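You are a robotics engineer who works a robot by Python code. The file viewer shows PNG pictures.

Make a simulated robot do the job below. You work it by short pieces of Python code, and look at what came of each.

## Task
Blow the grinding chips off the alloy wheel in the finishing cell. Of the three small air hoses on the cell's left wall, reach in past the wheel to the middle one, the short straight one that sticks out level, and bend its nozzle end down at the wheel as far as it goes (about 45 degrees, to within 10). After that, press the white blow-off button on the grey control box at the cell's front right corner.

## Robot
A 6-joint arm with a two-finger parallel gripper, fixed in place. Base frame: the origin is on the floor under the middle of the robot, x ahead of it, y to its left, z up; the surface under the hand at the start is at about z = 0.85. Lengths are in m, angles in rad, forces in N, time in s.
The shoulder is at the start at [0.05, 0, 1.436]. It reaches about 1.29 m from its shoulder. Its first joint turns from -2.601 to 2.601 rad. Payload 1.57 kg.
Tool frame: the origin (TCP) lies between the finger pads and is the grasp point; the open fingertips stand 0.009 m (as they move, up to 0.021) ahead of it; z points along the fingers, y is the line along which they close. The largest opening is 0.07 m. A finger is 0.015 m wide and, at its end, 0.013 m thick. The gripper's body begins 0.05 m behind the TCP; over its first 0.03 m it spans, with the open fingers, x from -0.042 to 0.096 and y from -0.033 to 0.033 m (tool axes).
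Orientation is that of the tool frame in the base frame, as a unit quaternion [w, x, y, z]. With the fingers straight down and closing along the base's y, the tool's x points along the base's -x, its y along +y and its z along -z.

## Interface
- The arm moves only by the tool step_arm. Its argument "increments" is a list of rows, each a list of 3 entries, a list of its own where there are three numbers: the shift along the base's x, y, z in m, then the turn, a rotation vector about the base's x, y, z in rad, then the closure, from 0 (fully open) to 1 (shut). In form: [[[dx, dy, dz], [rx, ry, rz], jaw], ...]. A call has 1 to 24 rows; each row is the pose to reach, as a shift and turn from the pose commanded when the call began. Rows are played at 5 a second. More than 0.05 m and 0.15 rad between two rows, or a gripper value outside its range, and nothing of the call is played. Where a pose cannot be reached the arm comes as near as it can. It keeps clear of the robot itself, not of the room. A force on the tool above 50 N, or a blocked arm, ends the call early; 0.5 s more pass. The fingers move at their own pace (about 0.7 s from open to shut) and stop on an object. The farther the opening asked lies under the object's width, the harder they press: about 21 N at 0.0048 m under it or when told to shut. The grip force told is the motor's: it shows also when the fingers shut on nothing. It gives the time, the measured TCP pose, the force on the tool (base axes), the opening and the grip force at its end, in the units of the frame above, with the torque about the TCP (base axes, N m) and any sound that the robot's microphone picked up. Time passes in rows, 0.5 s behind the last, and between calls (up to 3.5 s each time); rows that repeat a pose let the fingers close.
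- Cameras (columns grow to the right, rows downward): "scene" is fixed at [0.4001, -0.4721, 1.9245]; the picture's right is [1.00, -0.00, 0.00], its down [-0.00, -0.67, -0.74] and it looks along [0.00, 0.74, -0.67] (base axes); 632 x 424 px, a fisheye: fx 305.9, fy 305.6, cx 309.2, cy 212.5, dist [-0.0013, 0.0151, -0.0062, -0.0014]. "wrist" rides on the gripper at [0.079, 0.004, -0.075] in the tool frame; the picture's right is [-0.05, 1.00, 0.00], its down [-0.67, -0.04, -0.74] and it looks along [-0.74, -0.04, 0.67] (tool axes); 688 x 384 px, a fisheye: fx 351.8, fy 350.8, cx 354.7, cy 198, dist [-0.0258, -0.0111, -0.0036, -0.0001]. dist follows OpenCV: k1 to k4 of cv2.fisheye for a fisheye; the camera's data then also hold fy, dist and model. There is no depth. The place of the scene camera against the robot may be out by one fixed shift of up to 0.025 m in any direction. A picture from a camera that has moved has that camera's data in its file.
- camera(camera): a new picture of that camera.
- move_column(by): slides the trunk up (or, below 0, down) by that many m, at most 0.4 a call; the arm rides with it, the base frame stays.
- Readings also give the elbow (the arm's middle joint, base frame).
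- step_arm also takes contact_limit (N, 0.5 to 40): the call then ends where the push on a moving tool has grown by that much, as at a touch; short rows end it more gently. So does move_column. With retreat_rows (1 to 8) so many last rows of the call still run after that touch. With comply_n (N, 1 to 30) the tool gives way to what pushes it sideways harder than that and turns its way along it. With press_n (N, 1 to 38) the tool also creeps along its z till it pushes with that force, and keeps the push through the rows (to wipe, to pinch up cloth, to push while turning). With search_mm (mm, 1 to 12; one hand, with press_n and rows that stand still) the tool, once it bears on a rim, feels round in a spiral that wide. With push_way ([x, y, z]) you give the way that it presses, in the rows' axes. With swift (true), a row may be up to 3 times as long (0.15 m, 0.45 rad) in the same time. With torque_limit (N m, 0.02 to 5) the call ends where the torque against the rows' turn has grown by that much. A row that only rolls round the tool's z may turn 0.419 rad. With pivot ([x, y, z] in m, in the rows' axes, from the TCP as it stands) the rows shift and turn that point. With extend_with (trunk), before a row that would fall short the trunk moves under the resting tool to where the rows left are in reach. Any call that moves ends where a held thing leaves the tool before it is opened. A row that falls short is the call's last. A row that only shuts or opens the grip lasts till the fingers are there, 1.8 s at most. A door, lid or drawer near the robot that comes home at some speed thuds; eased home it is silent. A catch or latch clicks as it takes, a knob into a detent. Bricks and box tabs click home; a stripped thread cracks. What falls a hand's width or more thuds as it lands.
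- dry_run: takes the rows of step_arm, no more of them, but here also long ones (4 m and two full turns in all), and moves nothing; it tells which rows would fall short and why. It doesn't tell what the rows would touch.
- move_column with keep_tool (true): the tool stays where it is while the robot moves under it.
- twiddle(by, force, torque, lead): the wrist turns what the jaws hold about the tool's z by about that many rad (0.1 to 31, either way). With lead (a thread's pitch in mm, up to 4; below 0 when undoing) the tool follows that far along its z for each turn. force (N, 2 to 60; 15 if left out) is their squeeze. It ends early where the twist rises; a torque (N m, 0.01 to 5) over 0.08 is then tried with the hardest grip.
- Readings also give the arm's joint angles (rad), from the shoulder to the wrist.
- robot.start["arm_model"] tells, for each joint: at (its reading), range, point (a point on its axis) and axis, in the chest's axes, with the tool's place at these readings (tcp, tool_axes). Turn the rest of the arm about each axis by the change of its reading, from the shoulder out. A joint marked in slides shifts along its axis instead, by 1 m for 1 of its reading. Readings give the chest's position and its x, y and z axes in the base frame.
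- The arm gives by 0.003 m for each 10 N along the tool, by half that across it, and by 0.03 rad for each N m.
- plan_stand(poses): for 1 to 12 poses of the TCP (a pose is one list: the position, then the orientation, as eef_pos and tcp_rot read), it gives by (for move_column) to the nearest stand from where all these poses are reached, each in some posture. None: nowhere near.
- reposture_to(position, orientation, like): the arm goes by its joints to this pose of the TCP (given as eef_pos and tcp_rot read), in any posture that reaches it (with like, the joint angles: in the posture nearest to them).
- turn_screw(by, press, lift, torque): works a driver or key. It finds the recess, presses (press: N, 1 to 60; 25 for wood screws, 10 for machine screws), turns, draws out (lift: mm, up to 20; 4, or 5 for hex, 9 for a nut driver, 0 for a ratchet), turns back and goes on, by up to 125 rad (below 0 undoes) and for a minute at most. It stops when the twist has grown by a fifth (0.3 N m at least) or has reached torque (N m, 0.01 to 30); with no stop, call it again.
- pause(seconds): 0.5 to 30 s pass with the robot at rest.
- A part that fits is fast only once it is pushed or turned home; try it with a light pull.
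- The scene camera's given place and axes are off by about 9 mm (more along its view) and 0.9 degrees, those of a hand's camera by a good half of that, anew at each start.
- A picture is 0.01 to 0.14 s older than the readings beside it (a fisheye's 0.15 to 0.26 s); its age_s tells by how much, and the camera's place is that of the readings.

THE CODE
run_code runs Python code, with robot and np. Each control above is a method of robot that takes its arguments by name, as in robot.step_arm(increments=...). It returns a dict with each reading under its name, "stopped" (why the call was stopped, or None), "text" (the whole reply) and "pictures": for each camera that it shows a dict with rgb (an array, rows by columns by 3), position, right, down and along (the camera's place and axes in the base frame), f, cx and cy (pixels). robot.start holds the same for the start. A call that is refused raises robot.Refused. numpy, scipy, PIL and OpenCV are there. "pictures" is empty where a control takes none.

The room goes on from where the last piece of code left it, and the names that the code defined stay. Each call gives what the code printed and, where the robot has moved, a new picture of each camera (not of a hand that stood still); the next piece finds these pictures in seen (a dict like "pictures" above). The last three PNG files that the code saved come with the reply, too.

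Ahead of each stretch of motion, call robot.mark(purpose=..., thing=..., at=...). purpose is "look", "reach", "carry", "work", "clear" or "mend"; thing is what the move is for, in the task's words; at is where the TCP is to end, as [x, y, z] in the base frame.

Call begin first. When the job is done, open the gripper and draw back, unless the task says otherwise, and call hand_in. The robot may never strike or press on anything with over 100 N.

Request:
begin()

```text
The code runs in /workdir/runs/start0.
clock: 0.0
eef_pos: [0.9167, 0.1702, 1.2502]
tcp_rot: [0.0, 0.0, 1.0, -0.001]
contact_force: [-0.6, -0.6, -0.1]
wrist_torque: [0.03, 0.01, 0.01]
width: 0.0695
gripper_force: 0.1
joint angles: [-0.192, 0.0, 0.175, 0.229, 0.0, -1.571, 0.194]
elbow: [0.8169, 0.1501, 1.4379]
trunk travel left (down, up): [-0.931, 0.039]
chest position: [-0.0009, 0.0006, 1.4359]
chest axes: [[1.0, 0.0, 0.0], [0.0, 1.0, 0.0], [0.0, 0.0, 1.0]]
at 0 s; pictures: scene, wrist
```

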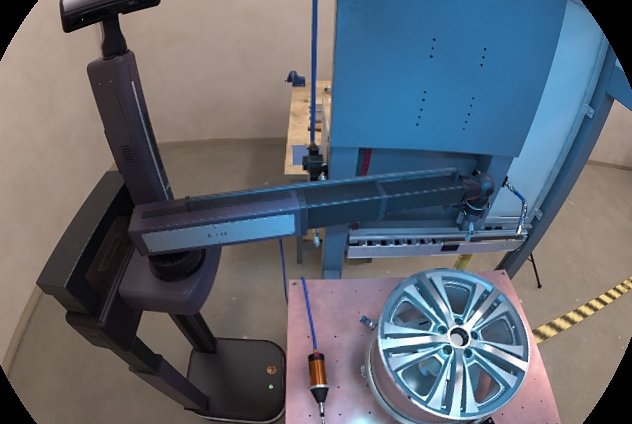

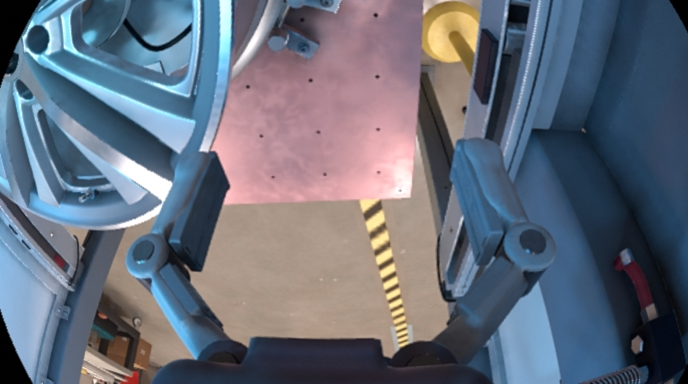

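```python
import json, cv2
from PIL import Image
print(robot.start.keys())
print(robot.start['arm_model'])
print(robot.start['text'])
for k,p in robot.start['pictures'].items():
    print(k,{a:b for a,b in p.items() if a!='rgb'})
sc=robot.start['pictures']['scene']['rgb']; wr=robot.start['pictures']['wrist']['rgb']
Image.fromarray(sc).resize((632*2,424*2),Image.LANCZOS).save('s.png')
Image.fromarray(sc[130:300,420:590]).resize((1020,1020),Image.BICUBIC).save('s2.png')
Image.fromarray(wr).resize((688*2,384*2),Image.LANCZOS).save('w.png')
```

```text
dict_keys(['stopped', 'text', 'clock', 'eef_pos', 'tcp_rot', 'contact_force', 'wrist_torque', 'width', 'gripper_force', 'joint angles', 'elbow', 'trunk travel left (down, up)', 'chest position', 'chest axes', 'pictures', 'arm_model'])
{'at': [-0.19286, 0.00017, 0.17418, 0.22846, -0.00017, -1.5708, 0.19286], 'range': [[-2.56563, 2.56563], [0.0, 0.0], [0.0, 0.31416], [0.0, 0.31416], [-2.86234, 2.86234], [-2.00713, 2.00713], [-3.00197, 3.00197]], 'point': [[0.05, 0.0, -0.1098], [0.05, 0.0, 0.0002], [0.5743, 0.1023, 0.0002], [0.8181, 0.15, 0.0002], [0.8181, 0.15, 0.0002], [0.9163, 0.1691, 0.0002], [0.9163, 0.1691, -0.0648]], 'axis': [[0.0, 0.0, -1.0], [0.0, 0.0, 0.0], [0.9815, 0.1917, 0.0], [0.9815, 0.1917, 0.0], [0.9815, 0.1917, 0.0], [0.1917, -0.9815, 0.0001], [0.0, -0.0001, -1.0]], 'slides': [False, False, True, True, False, False, False], 'tcp': [0.9163, 0.1691, -0.1859], 'tool_axes': [[-1.0, 0.0, 0.0], [0.0, 1.0, -0.0001], [0.0, -0.0001, -1.0]]}
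clock: 0.0
eef_pos: [0.9167, 0.1702, 1.2502]
tcp_rot: [0.0, 0.0, 1.0, -0.001]
contact_force: [-0.6, -0.6, -0.1]
wrist_torque: [0.03, 0.01, 0.01]
width: 0.0695
gripper_force: 0.1
joint angles: [-0.192, 0.0, 0.175, 0.229, 0.0, -1.571, 0.194]
elbow: [0.8169, 0.1501, 1.4379]
trunk travel left (down, up): [-0.931, 0.039]
chest position: [-0.0009, 0.0006, 1.4359]
chest axes: [[1.0, 0.0, 0.0], [0.0, 1.0, 0.0], [0.0, 0.0, 1.0]]
scene {'position': array([ 0.4001, -0.4721,  1.9245]), 'right': array([ 1.    , -0.0023,  0.    ]), 'down': array([-0.0015, -0.6746, -0.7382]), 'along': array([ 0.0017,  0.7382, -0.6746]), 'f': 305.9, 'cx': 309.2, 'cy': 212.5, 'fy': 305.6, 'dist': array([-0.0013,  0.0151, -0.0062, -0.0014]), 'model': 'fisheye', 'age_s': 0.251}
wrist {'position': array([0.8364, 0.1739, 1.3247]), 'right': array([ 0.0539,  0.9986, -0.001 ]), 'down': array([ 0.6654, -0.0351,  0.7456]), 'along': array([ 0.7445, -0.0408, -0.6664]), 'f': 351.8, 'cx': 354.7, 'cy': 198.0, 'fy': 350.8, 'dist': array([-0.0258, -0.0111, -0.0036, -0.0001]), 'model': 'fisheye', 'age_s': 0.185}
at 0 s; pictures: s.png, s2.png, w.png
```

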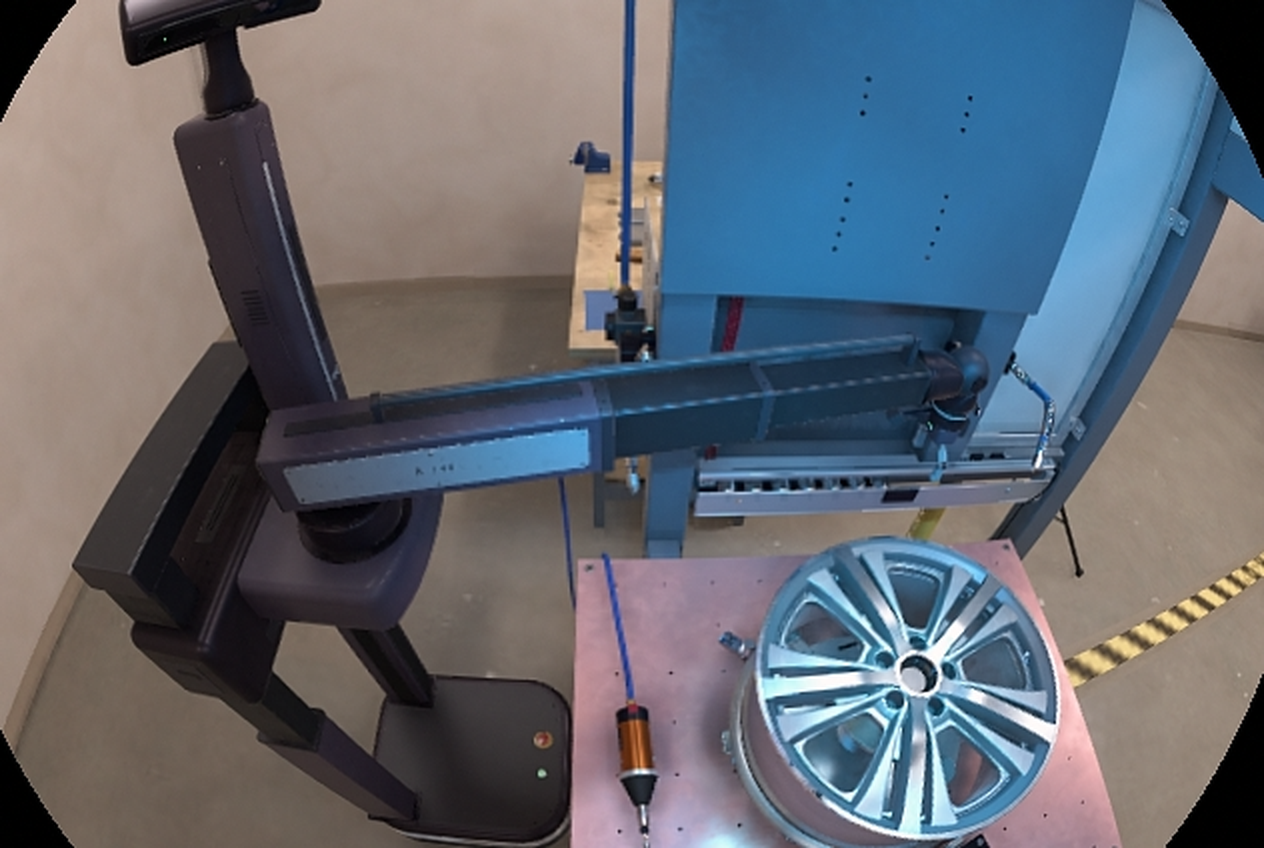

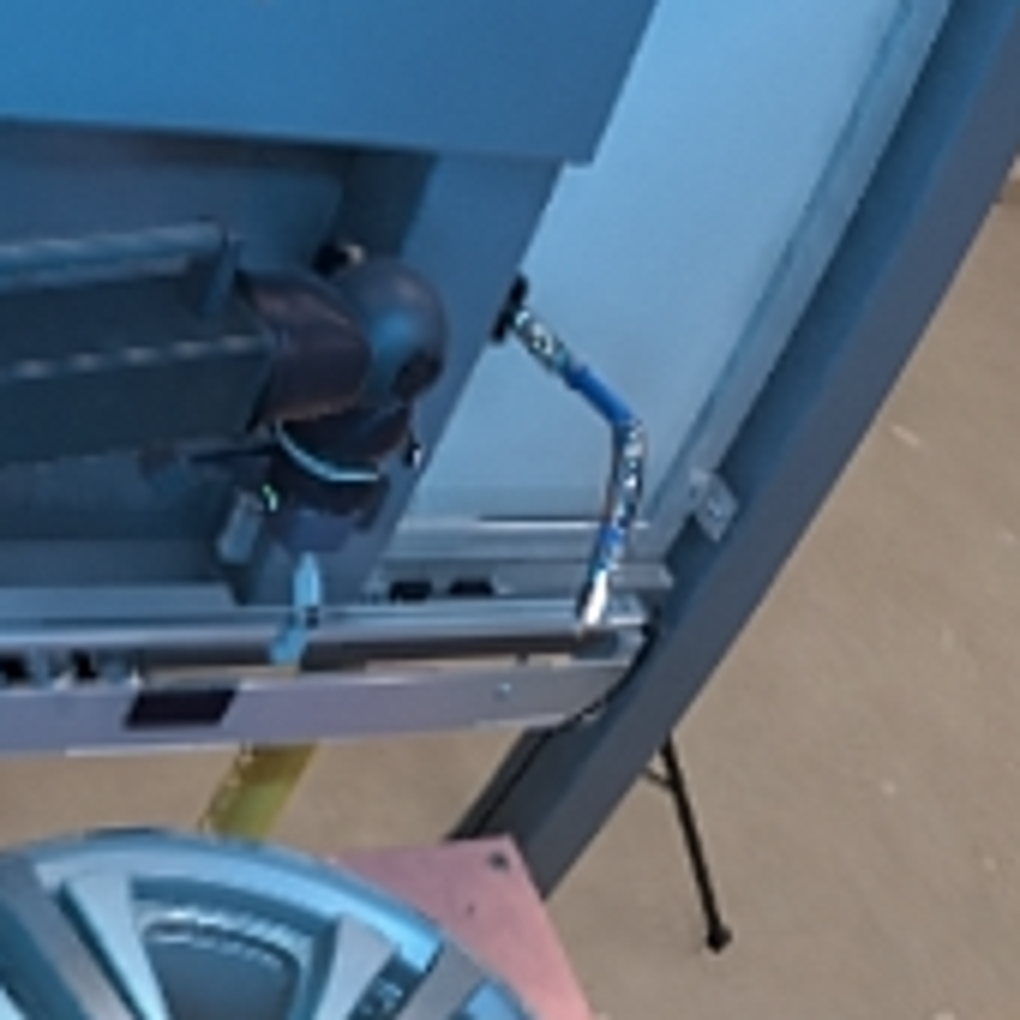

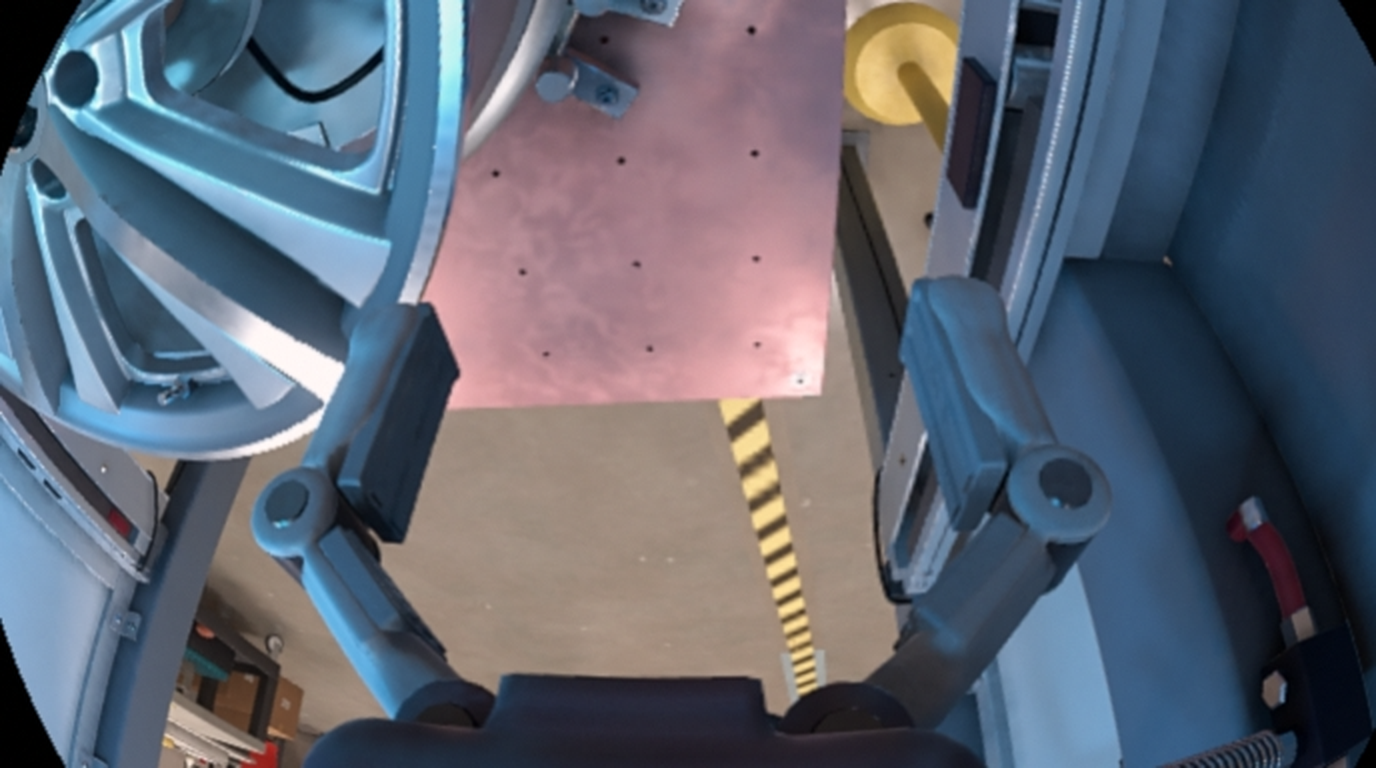

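```python
def avg(cam,n=8):
    ps=[robot.camera(camera=cam)['pictures'][cam] for _ in range(n)]
    p=dict(ps[-1]); p['rgb']=np.mean([q['rgb'].astype(float) for q in ps],0)
    return p
S0=avg('scene',6); W0=avg('wrist',6)
def crop(p,x0,y0,x1,y1,k,name,gamma=1.0,rot=False):
    a=np.clip(p['rgb'][y0:y1,x0:x1].astype(float)/255,0,1)**gamma*255
    im=Image.fromarray(a.astype(np.uint8)).resize((int((x1-x0)*k),int((y1-y0)*k)),Image.BICUBIC)
    if rot: im=im.rotate(180)
    im.save(name)
crop(S0,430,160,540,250,11,'a.png',0.6)
crop(W0,560,220,688,384,7,'b.png',0.6)
crop(S0,290,130,450,270,7,'c.png',0.6)
print(robot.camera(camera='scene')['text'])
```

```text
taken
at 0 s; pictures: a.png, b.png, c.png
```

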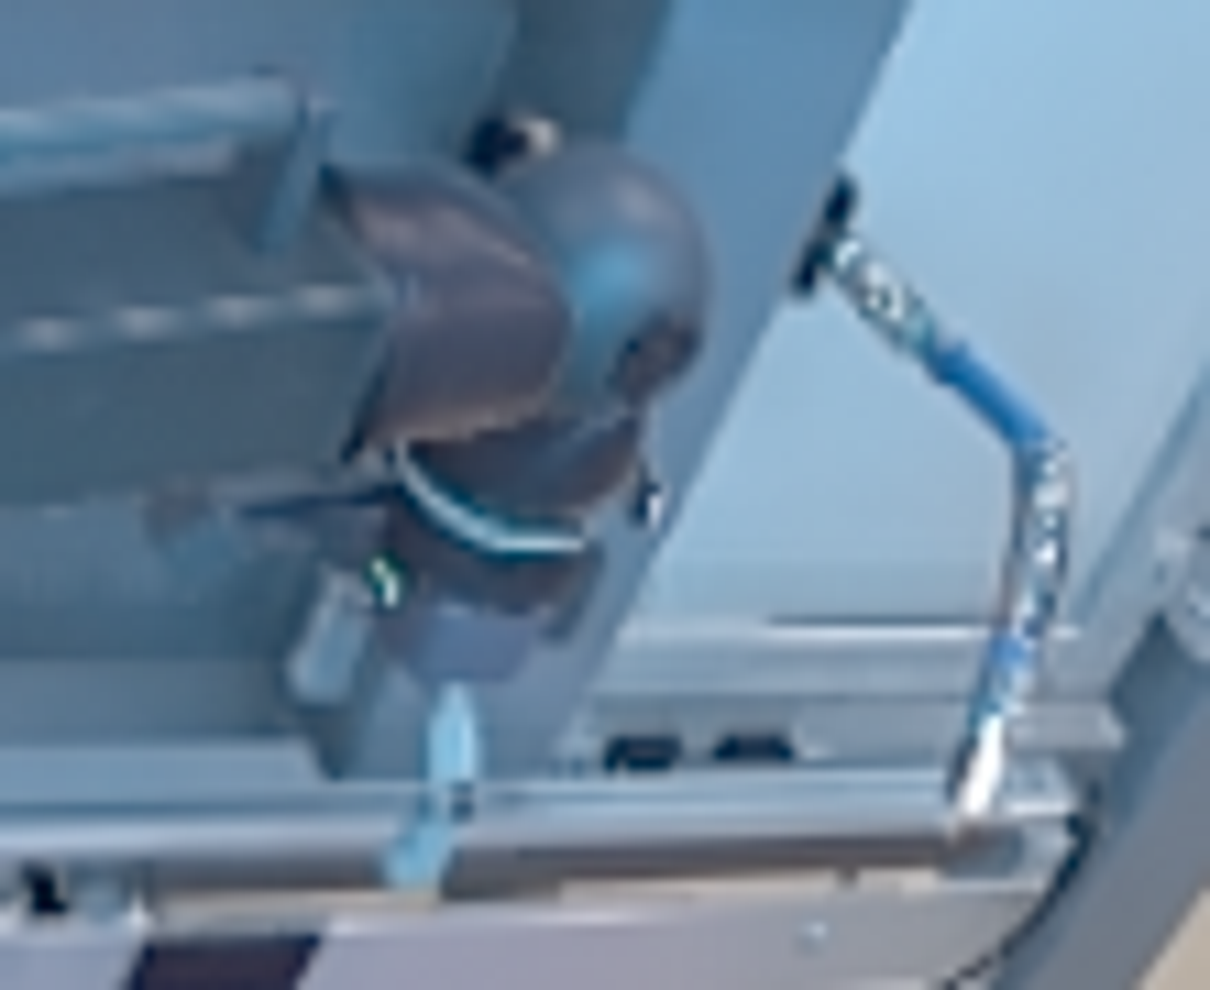

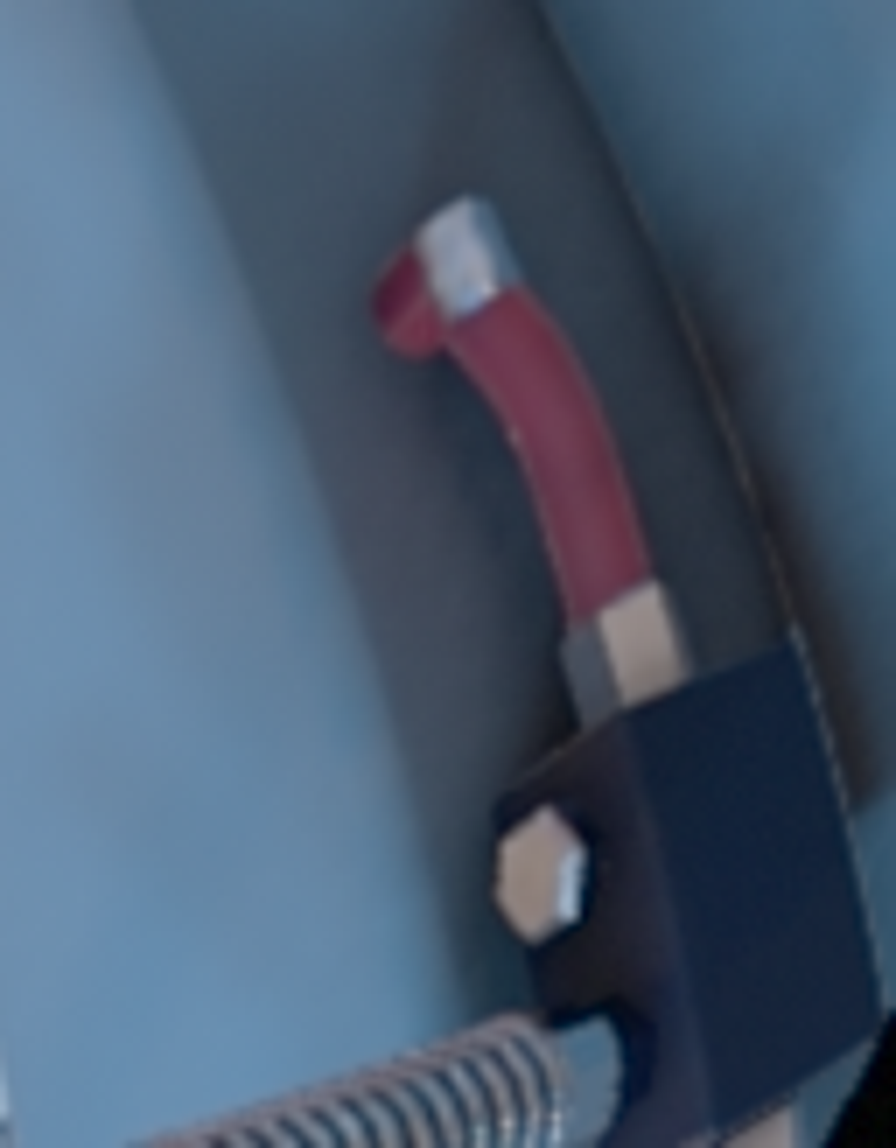

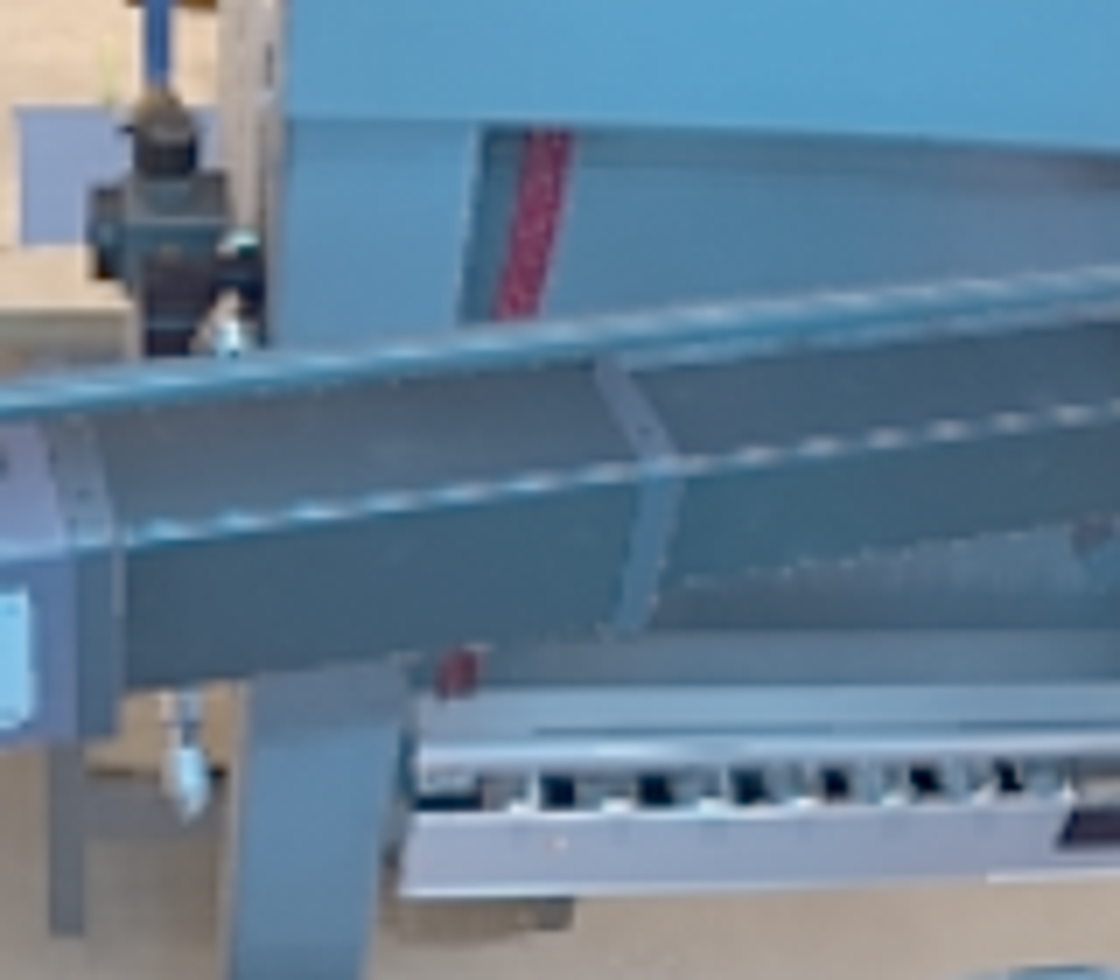

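```python
from scipy.spatial.transform import Rotation as Rot
def ray(p,u,v):
    x=(u-p['cx'])/p['f']; y=(v-p['cy'])/p['fy']; td=np.hypot(x,y); k=p['dist']; t=td
    for _ in range(30):
        g=t*(1+k[0]*t**2+k[1]*t**4+k[2]*t**6+k[3]*t**8)-td
        dg=1+3*k[0]*t**2+5*k[1]*t**4+7*k[2]*t**6+9*k[3]*t**8
        t-=g/dg
    s=np.sin(t)/max(td,1e-9)
    d=p['right']*x*s+p['down']*y*s+p['along']*np.cos(t)
    return np.array(p['position']),d/np.linalg.norm(d)
def proj(p,X):
    X=np.atleast_2d(X)-p['position']; x=X@p['right']; y=X@p['down']; z=X@p['along']
    r=np.hypot(x,y); t=np.arctan2(r,z); k=p['dist']; td=t*(1+k[0]*t**2+k[1]*t**4+k[2]*t**6+k[3]*t**8)
    return np.stack([p['cx']+p['f']*td*x/np.maximum(r,1e-9),p['cy']+p['fy']*td*y/np.maximum(r,1e-9)],-1)
def tri(*obs):
    A=np.zeros((3,3)); b=np.zeros(3); rs=[ray(*o) for o in obs]
    for o,d in rs:
        M=np.eye(3)-np.outer(d,d); A+=M; b+=M@o
    X=np.linalg.solve(A,b)
    return X,[round(float(np.linalg.norm(np.cross(X-o,d))),4) for o,d in rs]
def plane(p,u,v,ax,val):
    o,d=ray(p,u,v); return o+d*(val-o[ax])/d[ax]
np.set_printoptions(precision=4,suppress=True)
print('table corner',tri((S0,505,269.5),(W0,410,197.5)))
print('table corner hole',tri((S0,502.7,273),(W0,400,190)))
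print('tcp in scene',proj(S0,[0.9167,0.1702,1.2502]), 'wrist ctr',proj(S0,[0.9163,0.1691,1.436]))
print('fingers',proj(S0,[[0.9167,0.1702-0.04,1.2412],[0.9167,0.1702+0.04,1.2412]]))
print('post front-inner bottom',tri((S0,430+335/11,160+775/11),(W0,531,129)))
print('dark plate corners',tri((S0,459,245),(W0,496,40)),tri((S0,459,245),(W0,488,103)))
for n,(u,v) in dict(spring_base=(640,373),spring_l=(595,384),bolt=(637,345),red_end=(618,263),blocktop=(672,380)).items():
    print(n,ray(W0,u,v)[1],[plane(W0,u,v,0,x) for x in (0.98,1.0,1.02)])
for n,(u,v) in dict(blk=(475,173),tip=(489,206),far_base=(505,182),far_bend=(524,200),far_tip=(517.5,235),near=(323,170),neartip=(317,245)).items():
    print(n,[plane(S0,u,v,1,y) for y in (0.2,0.25,0.3,0.35,0.4,0.45)])
```

```text
table corner (array([1.3275, 0.2512, 0.8926]), [0.0029, 0.0029])
table corner hole (array([1.3023, 0.2308, 0.8954]), [0.0025, 0.0025])
tcp in scene [[463.8418 231.6036]] wrist ctr [[483.2582 187.9343]]
fingers [[466.9329 242.267 ]
 [459.0913 225.1061]]
post front-inner bottom (array([1.0149, 0.3208, 1.0963]), [0.0048, 0.0048])
dark plate corners (array([0.9483, 0.2482, 1.1096]), [0.0301, 0.0301]) (array([1.0266, 0.2994, 1.033 ]), [0.002, 0.002])
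spring_base [ 0.7378  0.674  -0.0387] [array([0.98  , 0.3051, 1.3172]), array([1.    , 0.3234, 1.3161]), array([1.02  , 0.3416, 1.3151])]
spring_l [ 0.8185  0.571  -0.0641] [array([0.98  , 0.2741, 1.3134]), array([1.    , 0.288 , 1.3119]), array([1.02  , 0.302 , 1.3103])]
bolt [ 0.7276  0.6759 -0.1174] [array([0.98  , 0.3073, 1.3015]), array([1.    , 0.3259, 1.2983]), array([1.02  , 0.3444, 1.2951])]
red_end [ 0.6756  0.6522 -0.3438] [array([0.98  , 0.3125, 1.2516]), array([1.    , 0.3318, 1.2414]), array([1.02  , 0.3511, 1.2313])]
blocktop [0.675  0.7373 0.0282] [array([0.98  , 0.3307, 1.3307]), array([1.    , 0.3526, 1.3315]), array([1.02  , 0.3744, 1.3324])]
blk [array([0.8894, 0.2   , 1.4669]), array([0.9258, 0.25  , 1.4328]), array([0.9622, 0.3   , 1.3988]), array([0.9986, 0.35  , 1.3647]), array([1.035 , 0.4   , 1.3307]), array([1.0714, 0.45  , 1.2966])]
tip [array([0.9958, 0.2   , 1.3382]), array([1.0401, 0.25  , 1.2946]), array([1.0844, 0.3   , 1.2509]), array([1.1287, 0.35  , 1.2073]), array([1.173 , 0.4   , 1.1637]), array([1.2173, 0.45  , 1.1201])]
far_base [array([1.017, 0.2  , 1.439]), array([1.0629, 0.25  , 1.4029]), array([1.1087, 0.3   , 1.3667]), array([1.1546, 0.35  , 1.3306]), array([1.2005, 0.4   , 1.2945]), array([1.2464, 0.45  , 1.2584])]
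far_bend [array([1.1389, 0.2   , 1.3669]), array([1.1939, 0.25  , 1.3255]), array([1.2488, 0.3   , 1.284 ]), array([1.3038, 0.35  , 1.2425]), array([1.3587, 0.4   , 1.201 ]), array([1.4137, 0.45  , 1.1595])]
far_tip [array([1.2053, 0.2   , 1.1909]), array([1.2652, 0.25  , 1.1363]), array([1.3251, 0.3   , 1.0818]), array([1.385 , 0.35  , 1.0272]), array([1.4449, 0.4   , 0.9726]), array([1.5048, 0.45  , 0.918 ])]
near [array([0.4383, 0.2   , 1.4634]), array([0.4412, 0.25  , 1.4291]), array([0.444 , 0.3   , 1.3948]), array([0.4469, 0.35  , 1.3605]), array([0.4497, 0.4   , 1.3262]), array([0.4525, 0.45  , 1.2919])]
neartip [array([0.4275, 0.2   , 1.1643]), array([0.4295, 0.25  , 1.1077]), array([0.4316, 0.3   , 1.0512]), array([0.4336, 0.35  , 0.9946]), array([0.4356, 0.4   , 0.9381]), array([0.4377, 0.45  , 0.8815])]
at 0 s; pictures: none, as the robot has not moved
```

```python
def q2R(q): return Rot.from_quat([q[1],q[2],q[3],q[0]])
def R2q(R): q=R.as_quat(); return [q[3],q[0],q[1],q[2]]
cmdP=np.array([0.9163,0.1697,1.2502]); cmdR=q2R(robot.start['tcp_rot']); jaw=0.0
Rdown=q2R([0,0,1,0])
def rows_to(P,R,j=None,n=None,step=0.03,rstep=0.11):
    j=jaw if j is None else j
    d=np.array(P)-cmdP; rv=(R*cmdR.inv()).as_rotvec()
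    if n is None: n=int(max(2,np.ceil(np.linalg.norm(d)/step*1.15),np.ceil(np.linalg.norm(rv)/rstep*1.15)))
    t=np.arange(1,n+1)/n; s=0.5*t+0.5*(3*t**2-2*t**3)
    return [[list(d*a),list(rv*a),float(jaw+(j-jaw)*min(1,1.5*b))] for a,b in zip(s,t)]
def play(rows,**kw):
    global cmdP,cmdR,jaw
    r=robot.step_arm(increments=rows,**kw)
    if r['stopped']:
        cmdP=np.array(r['eef_pos']); cmdR=q2R(r['tcp_rot'])
    else:
        cmdP=cmdP+np.array(rows[-1][0]); cmdR=Rot.from_rotvec(rows[-1][1])*cmdR
    jaw=rows[-1][2]
    print(r['text']); return r
R60=Rot.from_rotvec([0,-np.radians(60),0])*Rdown
P1=[0.925,0.215,1.345]
rows=rows_to(P1,R60,0.0)
dr=robot.dry_run(increments=rows); print(dr['text'])
print([plane(S0,u,v,1,0.31) for u,v in ((332,146),(518,157))])
```

```text
would fall short: row 1, 2, 3, 4, 5, 6, 7, 8, 9, 10, 11 (row 1: the arm can't take that pose from this posture; short by 0.006 m and 0.052 rad; another posture of the arm reaches the last pose; with extend_with the robot looks for a place from which the rows are in reach)
[array([0.4688, 0.31  , 1.4741]), array([1.1292, 0.31  , 1.4704])]
at 0 s; pictures: scene, wrist
```

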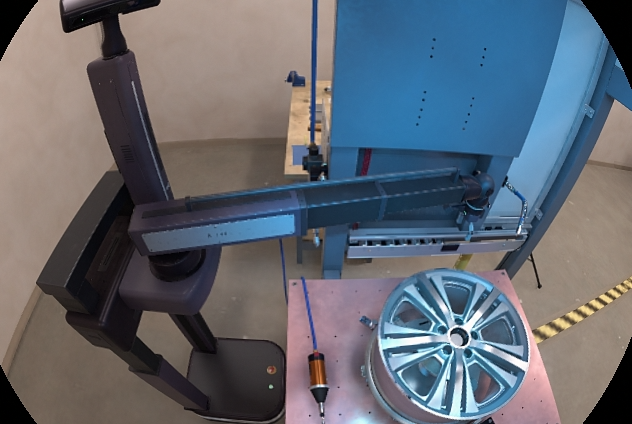

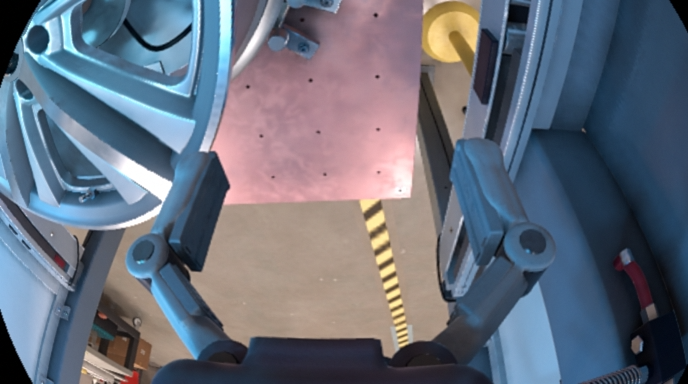

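```python
for dz in (0.01,0.03,-0.005,-0.01,-0.03,-0.06,-0.1):
    print(dz,robot.dry_run(increments=[[[0,0,dz],[0,0,0],0]])['text'])
print('x',robot.dry_run(increments=[[[-0.05,0,0],[0,0,0],0]])['text'])
print('y',robot.dry_run(increments=[[[0,0.04,0],[0,0,0],0]])['text'])
L=0.1861
rows=[[[0.0,0.045*a,L*(1-np.cos(a*np.radians(60)))],[0,-a*np.radians(60),0],0] for a in np.arange(1,11)/10]
print('arc',robot.dry_run(increments=rows)['text'])
print(robot.plan_stand(poses=[P1+R2q(R60)])['text'])
```

```text
0.01 would fall short: row 1 (row 1: the arm can't take that pose from this posture; short by 0.01 m and 0.0 rad; no clear posture reaches the last pose from here; with extend_with the robot looks for a place from which the rows are in reach)
0.03 would fall short: row 1 (row 1: the arm can't take that pose from this posture; short by 0.03 m and 0.0 rad; no clear posture reaches the last pose from here; with extend_with the robot looks for a place from which the rows are in reach)
-0.005 would fall short: row 1 (row 1: the arm can't take that pose from this posture; short by 0.005 m and 0.0 rad; no clear posture reaches the last pose from here; with extend_with the robot looks for a place from which the rows are in reach)
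-0.01 would fall short: row 1 (row 1: the arm can't take that pose from this posture; short by 0.01 m and 0.0 rad; no clear posture reaches the last pose from here; with extend_with the robot looks for a place from which the rows are in reach)
-0.03 would fall short: row 1 (row 1: the arm can't take that pose from this posture; short by 0.03 m and 0.0 rad; no clear posture reaches the last pose from here; with extend_with the robot looks for a place from which the rows are in reach)
-0.06 would fall short: row 1 (row 1: the arm can't take that pose from this posture; short by 0.06 m and 0.0 rad; no clear posture reaches the last pose from here; with extend_with the robot looks for a place from which the rows are in reach)
-0.1 would fall short: row 1 (row 1: the arm can't take that pose from this posture; short by 0.099 m and 0.0 rad; the last pose is in reach with the trunk moved by -0.1 m; with extend_with the robot looks for a place from which the rows are in reach)
x every row is in reach
y every row is in reach
arc every row is in reach
by: None
at 0 s; pictures: scene, wrist
```

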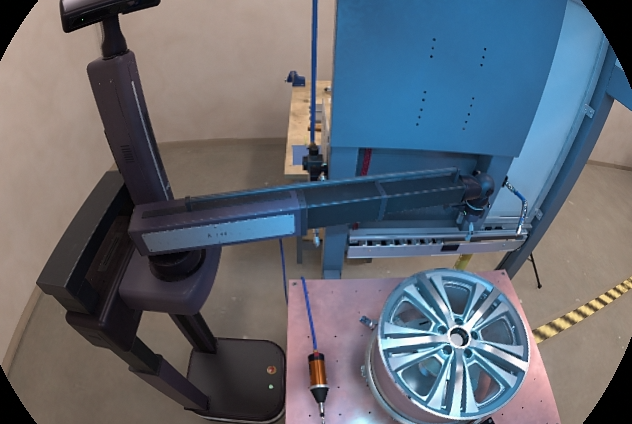

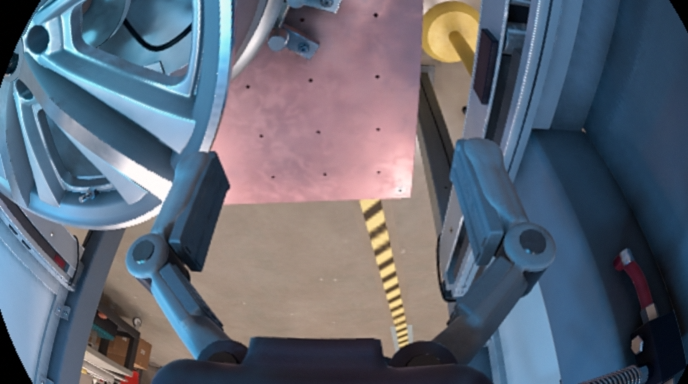

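```python
WZ=1.2502+L
def arc_to(xy,R,j=None,n=None,step=0.03,rstep=0.11):
    j=jaw if j is None else j
    d=np.array(xy[:2])-cmdP[:2]; rv=(R*cmdR.inv()).as_rotvec()
    if n is None: n=int(max(2,np.ceil(np.linalg.norm(d)/step*1.15),np.ceil(np.linalg.norm(rv)/rstep*1.15)))
    t=np.arange(1,n+1)/n; s=0.5*t+0.5*(3*t**2-2*t**3)
    z0=cmdR.apply([0,0,1])[2]; rows=[]
    for a,b in zip(s,t):
        z=(Rot.from_rotvec(rv*a)*cmdR).apply([0,0,1])[2]
        rows.append([[float(d[0]*a),float(d[1]*a),float(L*(z-z0))],[float(x) for x in rv*a],float(jaw+(j-jaw)*min(1,1.5*b))])
    return rows
rows=arc_to([0.925,0.215],R60,0.0)
t=robot.dry_run(increments=rows)['text']; print(t)
if 'every row' in t:
    robot.mark(purpose='reach',thing='middle air hose',at=list(cmdP+rows[-1][0]))
    r=play(rows)
    S1=avg('scene',4); W1=avg('wrist',4)
    crop(W1,0,0,688,384,2,'w.png',0.8,True)
    crop(S1,430,150,540,250,10,'a.png',0.7)
```

```text
every row is in reach
clock: 2.7
eef_pos: [0.9236, 0.2157, 1.3415]
tcp_rot: [0.5, 0.0, 0.866, -0.001]
contact_force: [0.1, -0.1, 0.2]
wrist_torque: [-0.03, 0.0, -0.01]
width: 0.0695
gripper_force: 0.0
joint angles: [-0.293, 0.0, 0.106, 0.159, -0.466, -0.595, 0.545]
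elbow: [0.6692, 0.1855, 1.4389]
joints allow a turn about the tool's z of: [2.443, -3.491]
trunk travel left (down, up): [-0.931, 0.039]
chest position: [0.0003, 0.0004, 1.4368]
chest axes: [[1.0, 0.0, 0.0], [0.0, 1.0, -0.0001], [0.0, 0.0001, 1.0]]
at 3 s; pictures: scene, wrist, w.png, a.png
```

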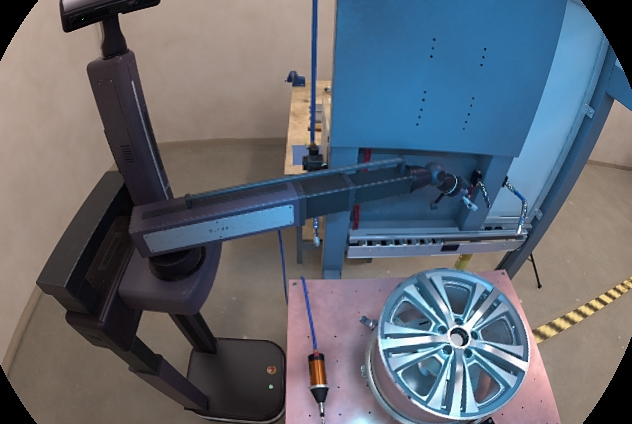

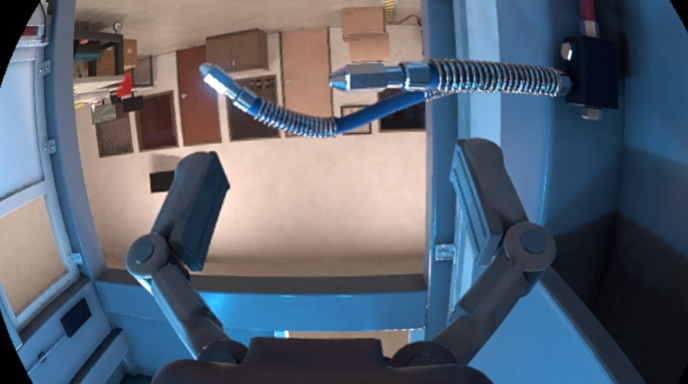

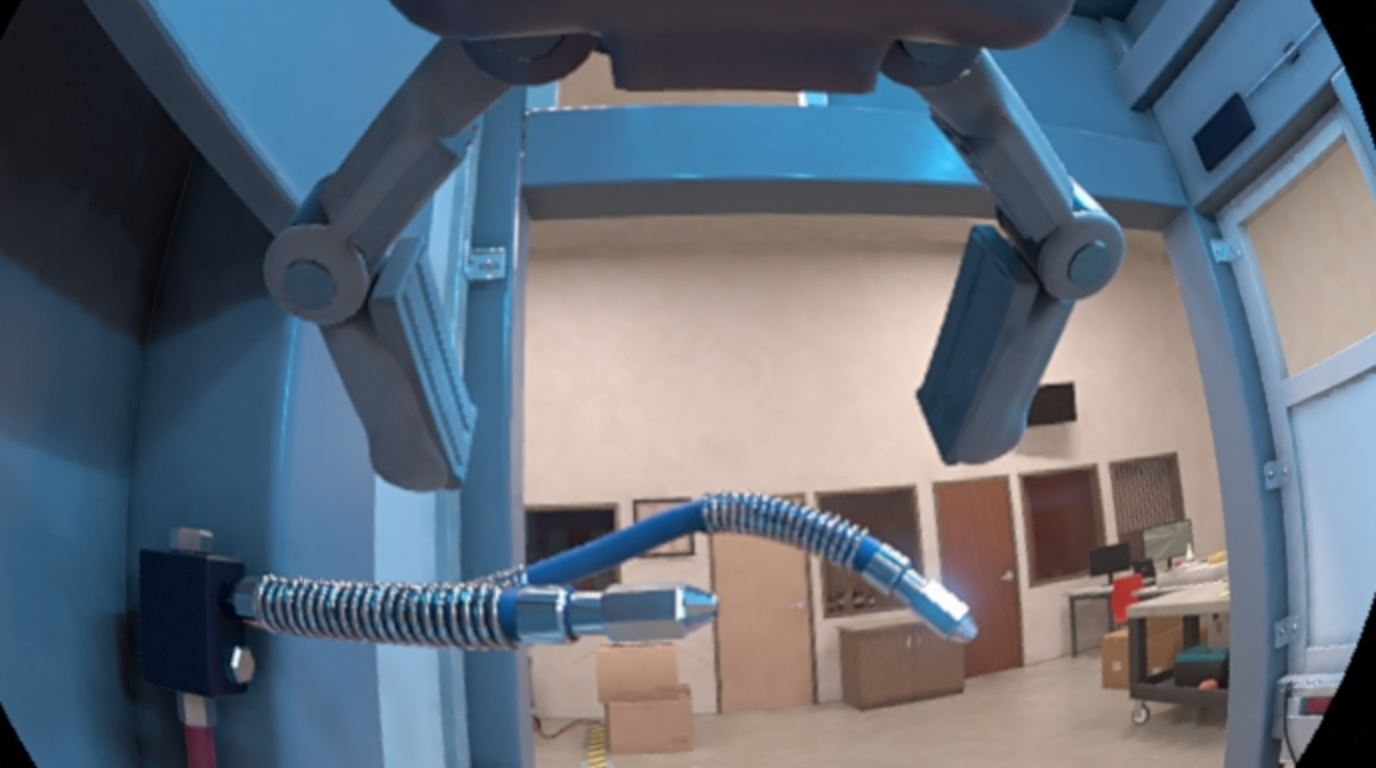

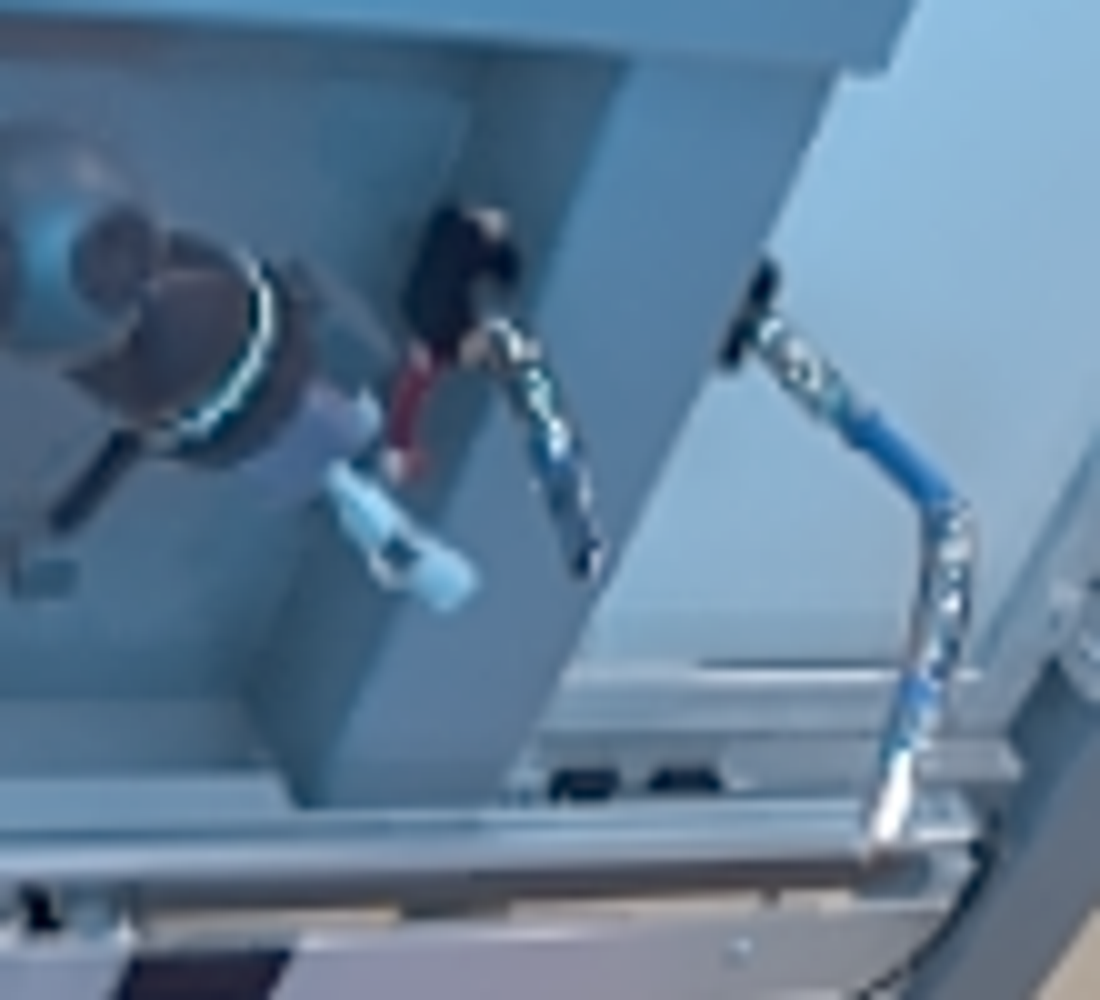

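```python
crop(W1,310,20,640,130,4,'a.png',0.7)
print({a:b for a,b in W1.items() if a!='rgb'})
print('tip',tri((W1,329,81.5),(S1,488.3,206.5)))
print('blue',tri((W1,433,75.5),(S1,485.6,196.5)))
print('bolt',tri((W1,566.5,51),(W0,636.5,344.5)),tri((W1,566.5,51),(W0,636.5,344.5),(S1,477,184)))
print('root',tri((W1,566,85),(W0,644,374)),tri((W1,566,85),(W0,644,374),(S1,478.3,179)))
print('top bolt',tri((W1,592,113),(S1,478.3,171.5)))
print('far tip',tri((W1,200,65),(S1,517,235)),'far bend',tri((W1,335,127),(S1,524,200)))
for u,v in ((329,81.5),(346,77),(385,76),(403,76),(429,75),(500,77),(560,83),(570,85)):
    print(u,v,plane(W1,u,v,0,1.0))
```

```text
{'position': array([0.8196, 0.2198, 1.3118]), 'right': array([0.0273, 0.9987, 0.0447]), 'down': array([-0.3113, -0.0341,  0.9497]), 'along': array([ 0.9499, -0.0398,  0.3099]), 'f': 351.8, 'cx': 354.7, 'cy': 198.0, 'fy': 350.8, 'dist': array([-0.0258, -0.0111, -0.0036, -0.0001]), 'model': 'fisheye', 'age_s': 0.177}
tip (array([1.0054, 0.2078, 1.3157]), [0.0101, 0.0101])
blue (array([1.0271, 0.267 , 1.312 ]), [0.0093, 0.0093])
bolt (array([1.0422, 0.3646, 1.2858]), [0.0051, 0.0051]) (array([1.0561, 0.3796, 1.2855]), [0.0088, 0.0034, 0.0077])
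root (array([1.0342, 0.3583, 1.3112]), [0.0052, 0.0052]) (array([1.0505, 0.3754, 1.3126]), [0.0092, 0.0034, 0.008])
top bolt (array([1.0597, 0.4084, 1.3279]), [0.0054, 0.0054])
far tip (array([1.0821, 0.097 , 1.2898]), [0.0102, 0.0102]) far bend (array([1.1441, 0.1978, 1.3555]), [0.0102, 0.0102])
329 81.5 [1.     0.202  1.3079]
346 77 [1.     0.2107 1.3061]
385 76 [1.     0.2304 1.3063]
403 76 [1.     0.2396 1.3064]
429 75 [1.     0.2531 1.3059]
500 77 [1.     0.2924 1.3057]
560 83 [1.     0.3316 1.3061]
570 85 [1.     0.339  1.3066]
at 3 s; pictures: a.png
```

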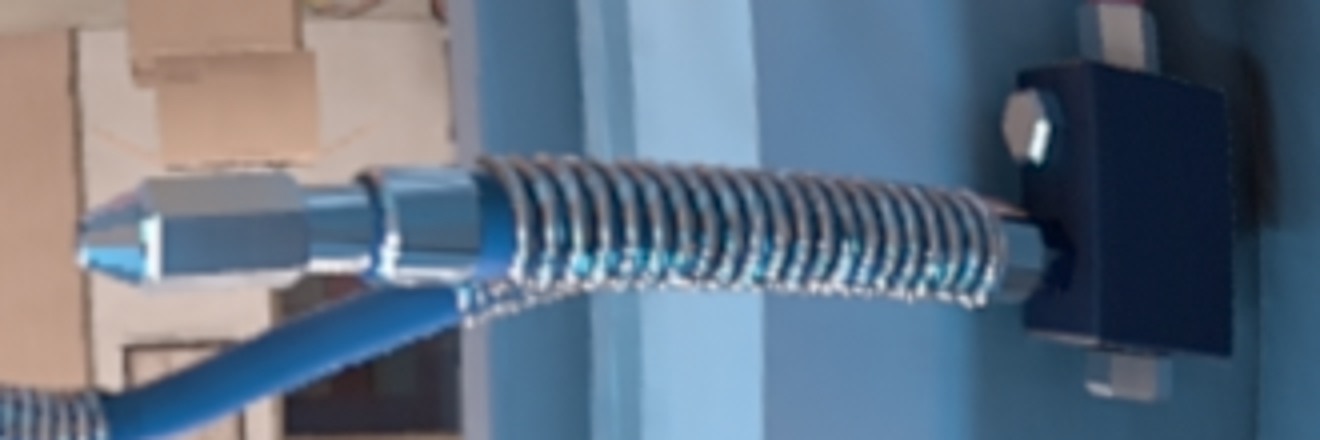

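```python
from PIL import ImageDraw
def tile(p,x0,y0,w,h,k,gamma=0.7,pts=None,grid=10):
    a=np.clip(p['rgb'][y0:y0+h,x0:x0+w].astype(float)/255,0,1)**gamma*255
    im=Image.fromarray(a.astype(np.uint8)).resize((a.shape[1]*k,a.shape[0]*k),Image.BICUBIC)
    d=ImageDraw.Draw(im)
    for x in range((x0+grid-1)//grid*grid,x0+w,grid):
        X=(x-x0+0.5)*k; d.line([X,0,X,6],fill='yellow'); d.text((X+2,6),str(x),fill='yellow')
        for y in range((y0+grid-1)//grid*grid,y0+h,grid):
            Y=(y-y0+0.5)*k; d.ellipse([X-1,Y-1,X+1,Y+1],fill='yellow')
    for y in range((y0+grid-1)//grid*grid,y0+h,grid):
        Y=(y-y0+0.5)*k; d.line([0,Y,6,Y],fill='yellow'); d.text((8,Y-5),str(y),fill='yellow')
    if pts is not None:
        for u,v in pts:
            X=(u-x0+0.5)*k; Y=(v-y0+0.5)*k; d.line([X-5,Y,X+5,Y],fill='red'); d.line([X,Y-5,X,Y+5],fill='red')
    return im
def sheet(ims,name,cols=2):
    w=max(i.width for i in ims); h=max(i.height for i in ims); rws=(len(ims)+cols-1)//cols
    o=Image.new('RGB',(w*cols,h*rws))
    for i,m in enumerate(ims): o.paste(m,(i%cols*w,i//cols*h))
    o.save(name)
sheet([tile(W1,120,135,120,150,6),tile(W1,440,130,120,150,6)],'a.png')
sheet([tile(S0,445,170,60,80,12),tile(S1,420,150,70,70,12)],'b.png')
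sheet([tile(W0,600,240,88,144,6),tile(W1,545,0,88,144,6),tile(S1,462,162,36,54,16)],'c.png',3)
```

```text
at 3 s; pictures: a.png, b.png, c.png
```

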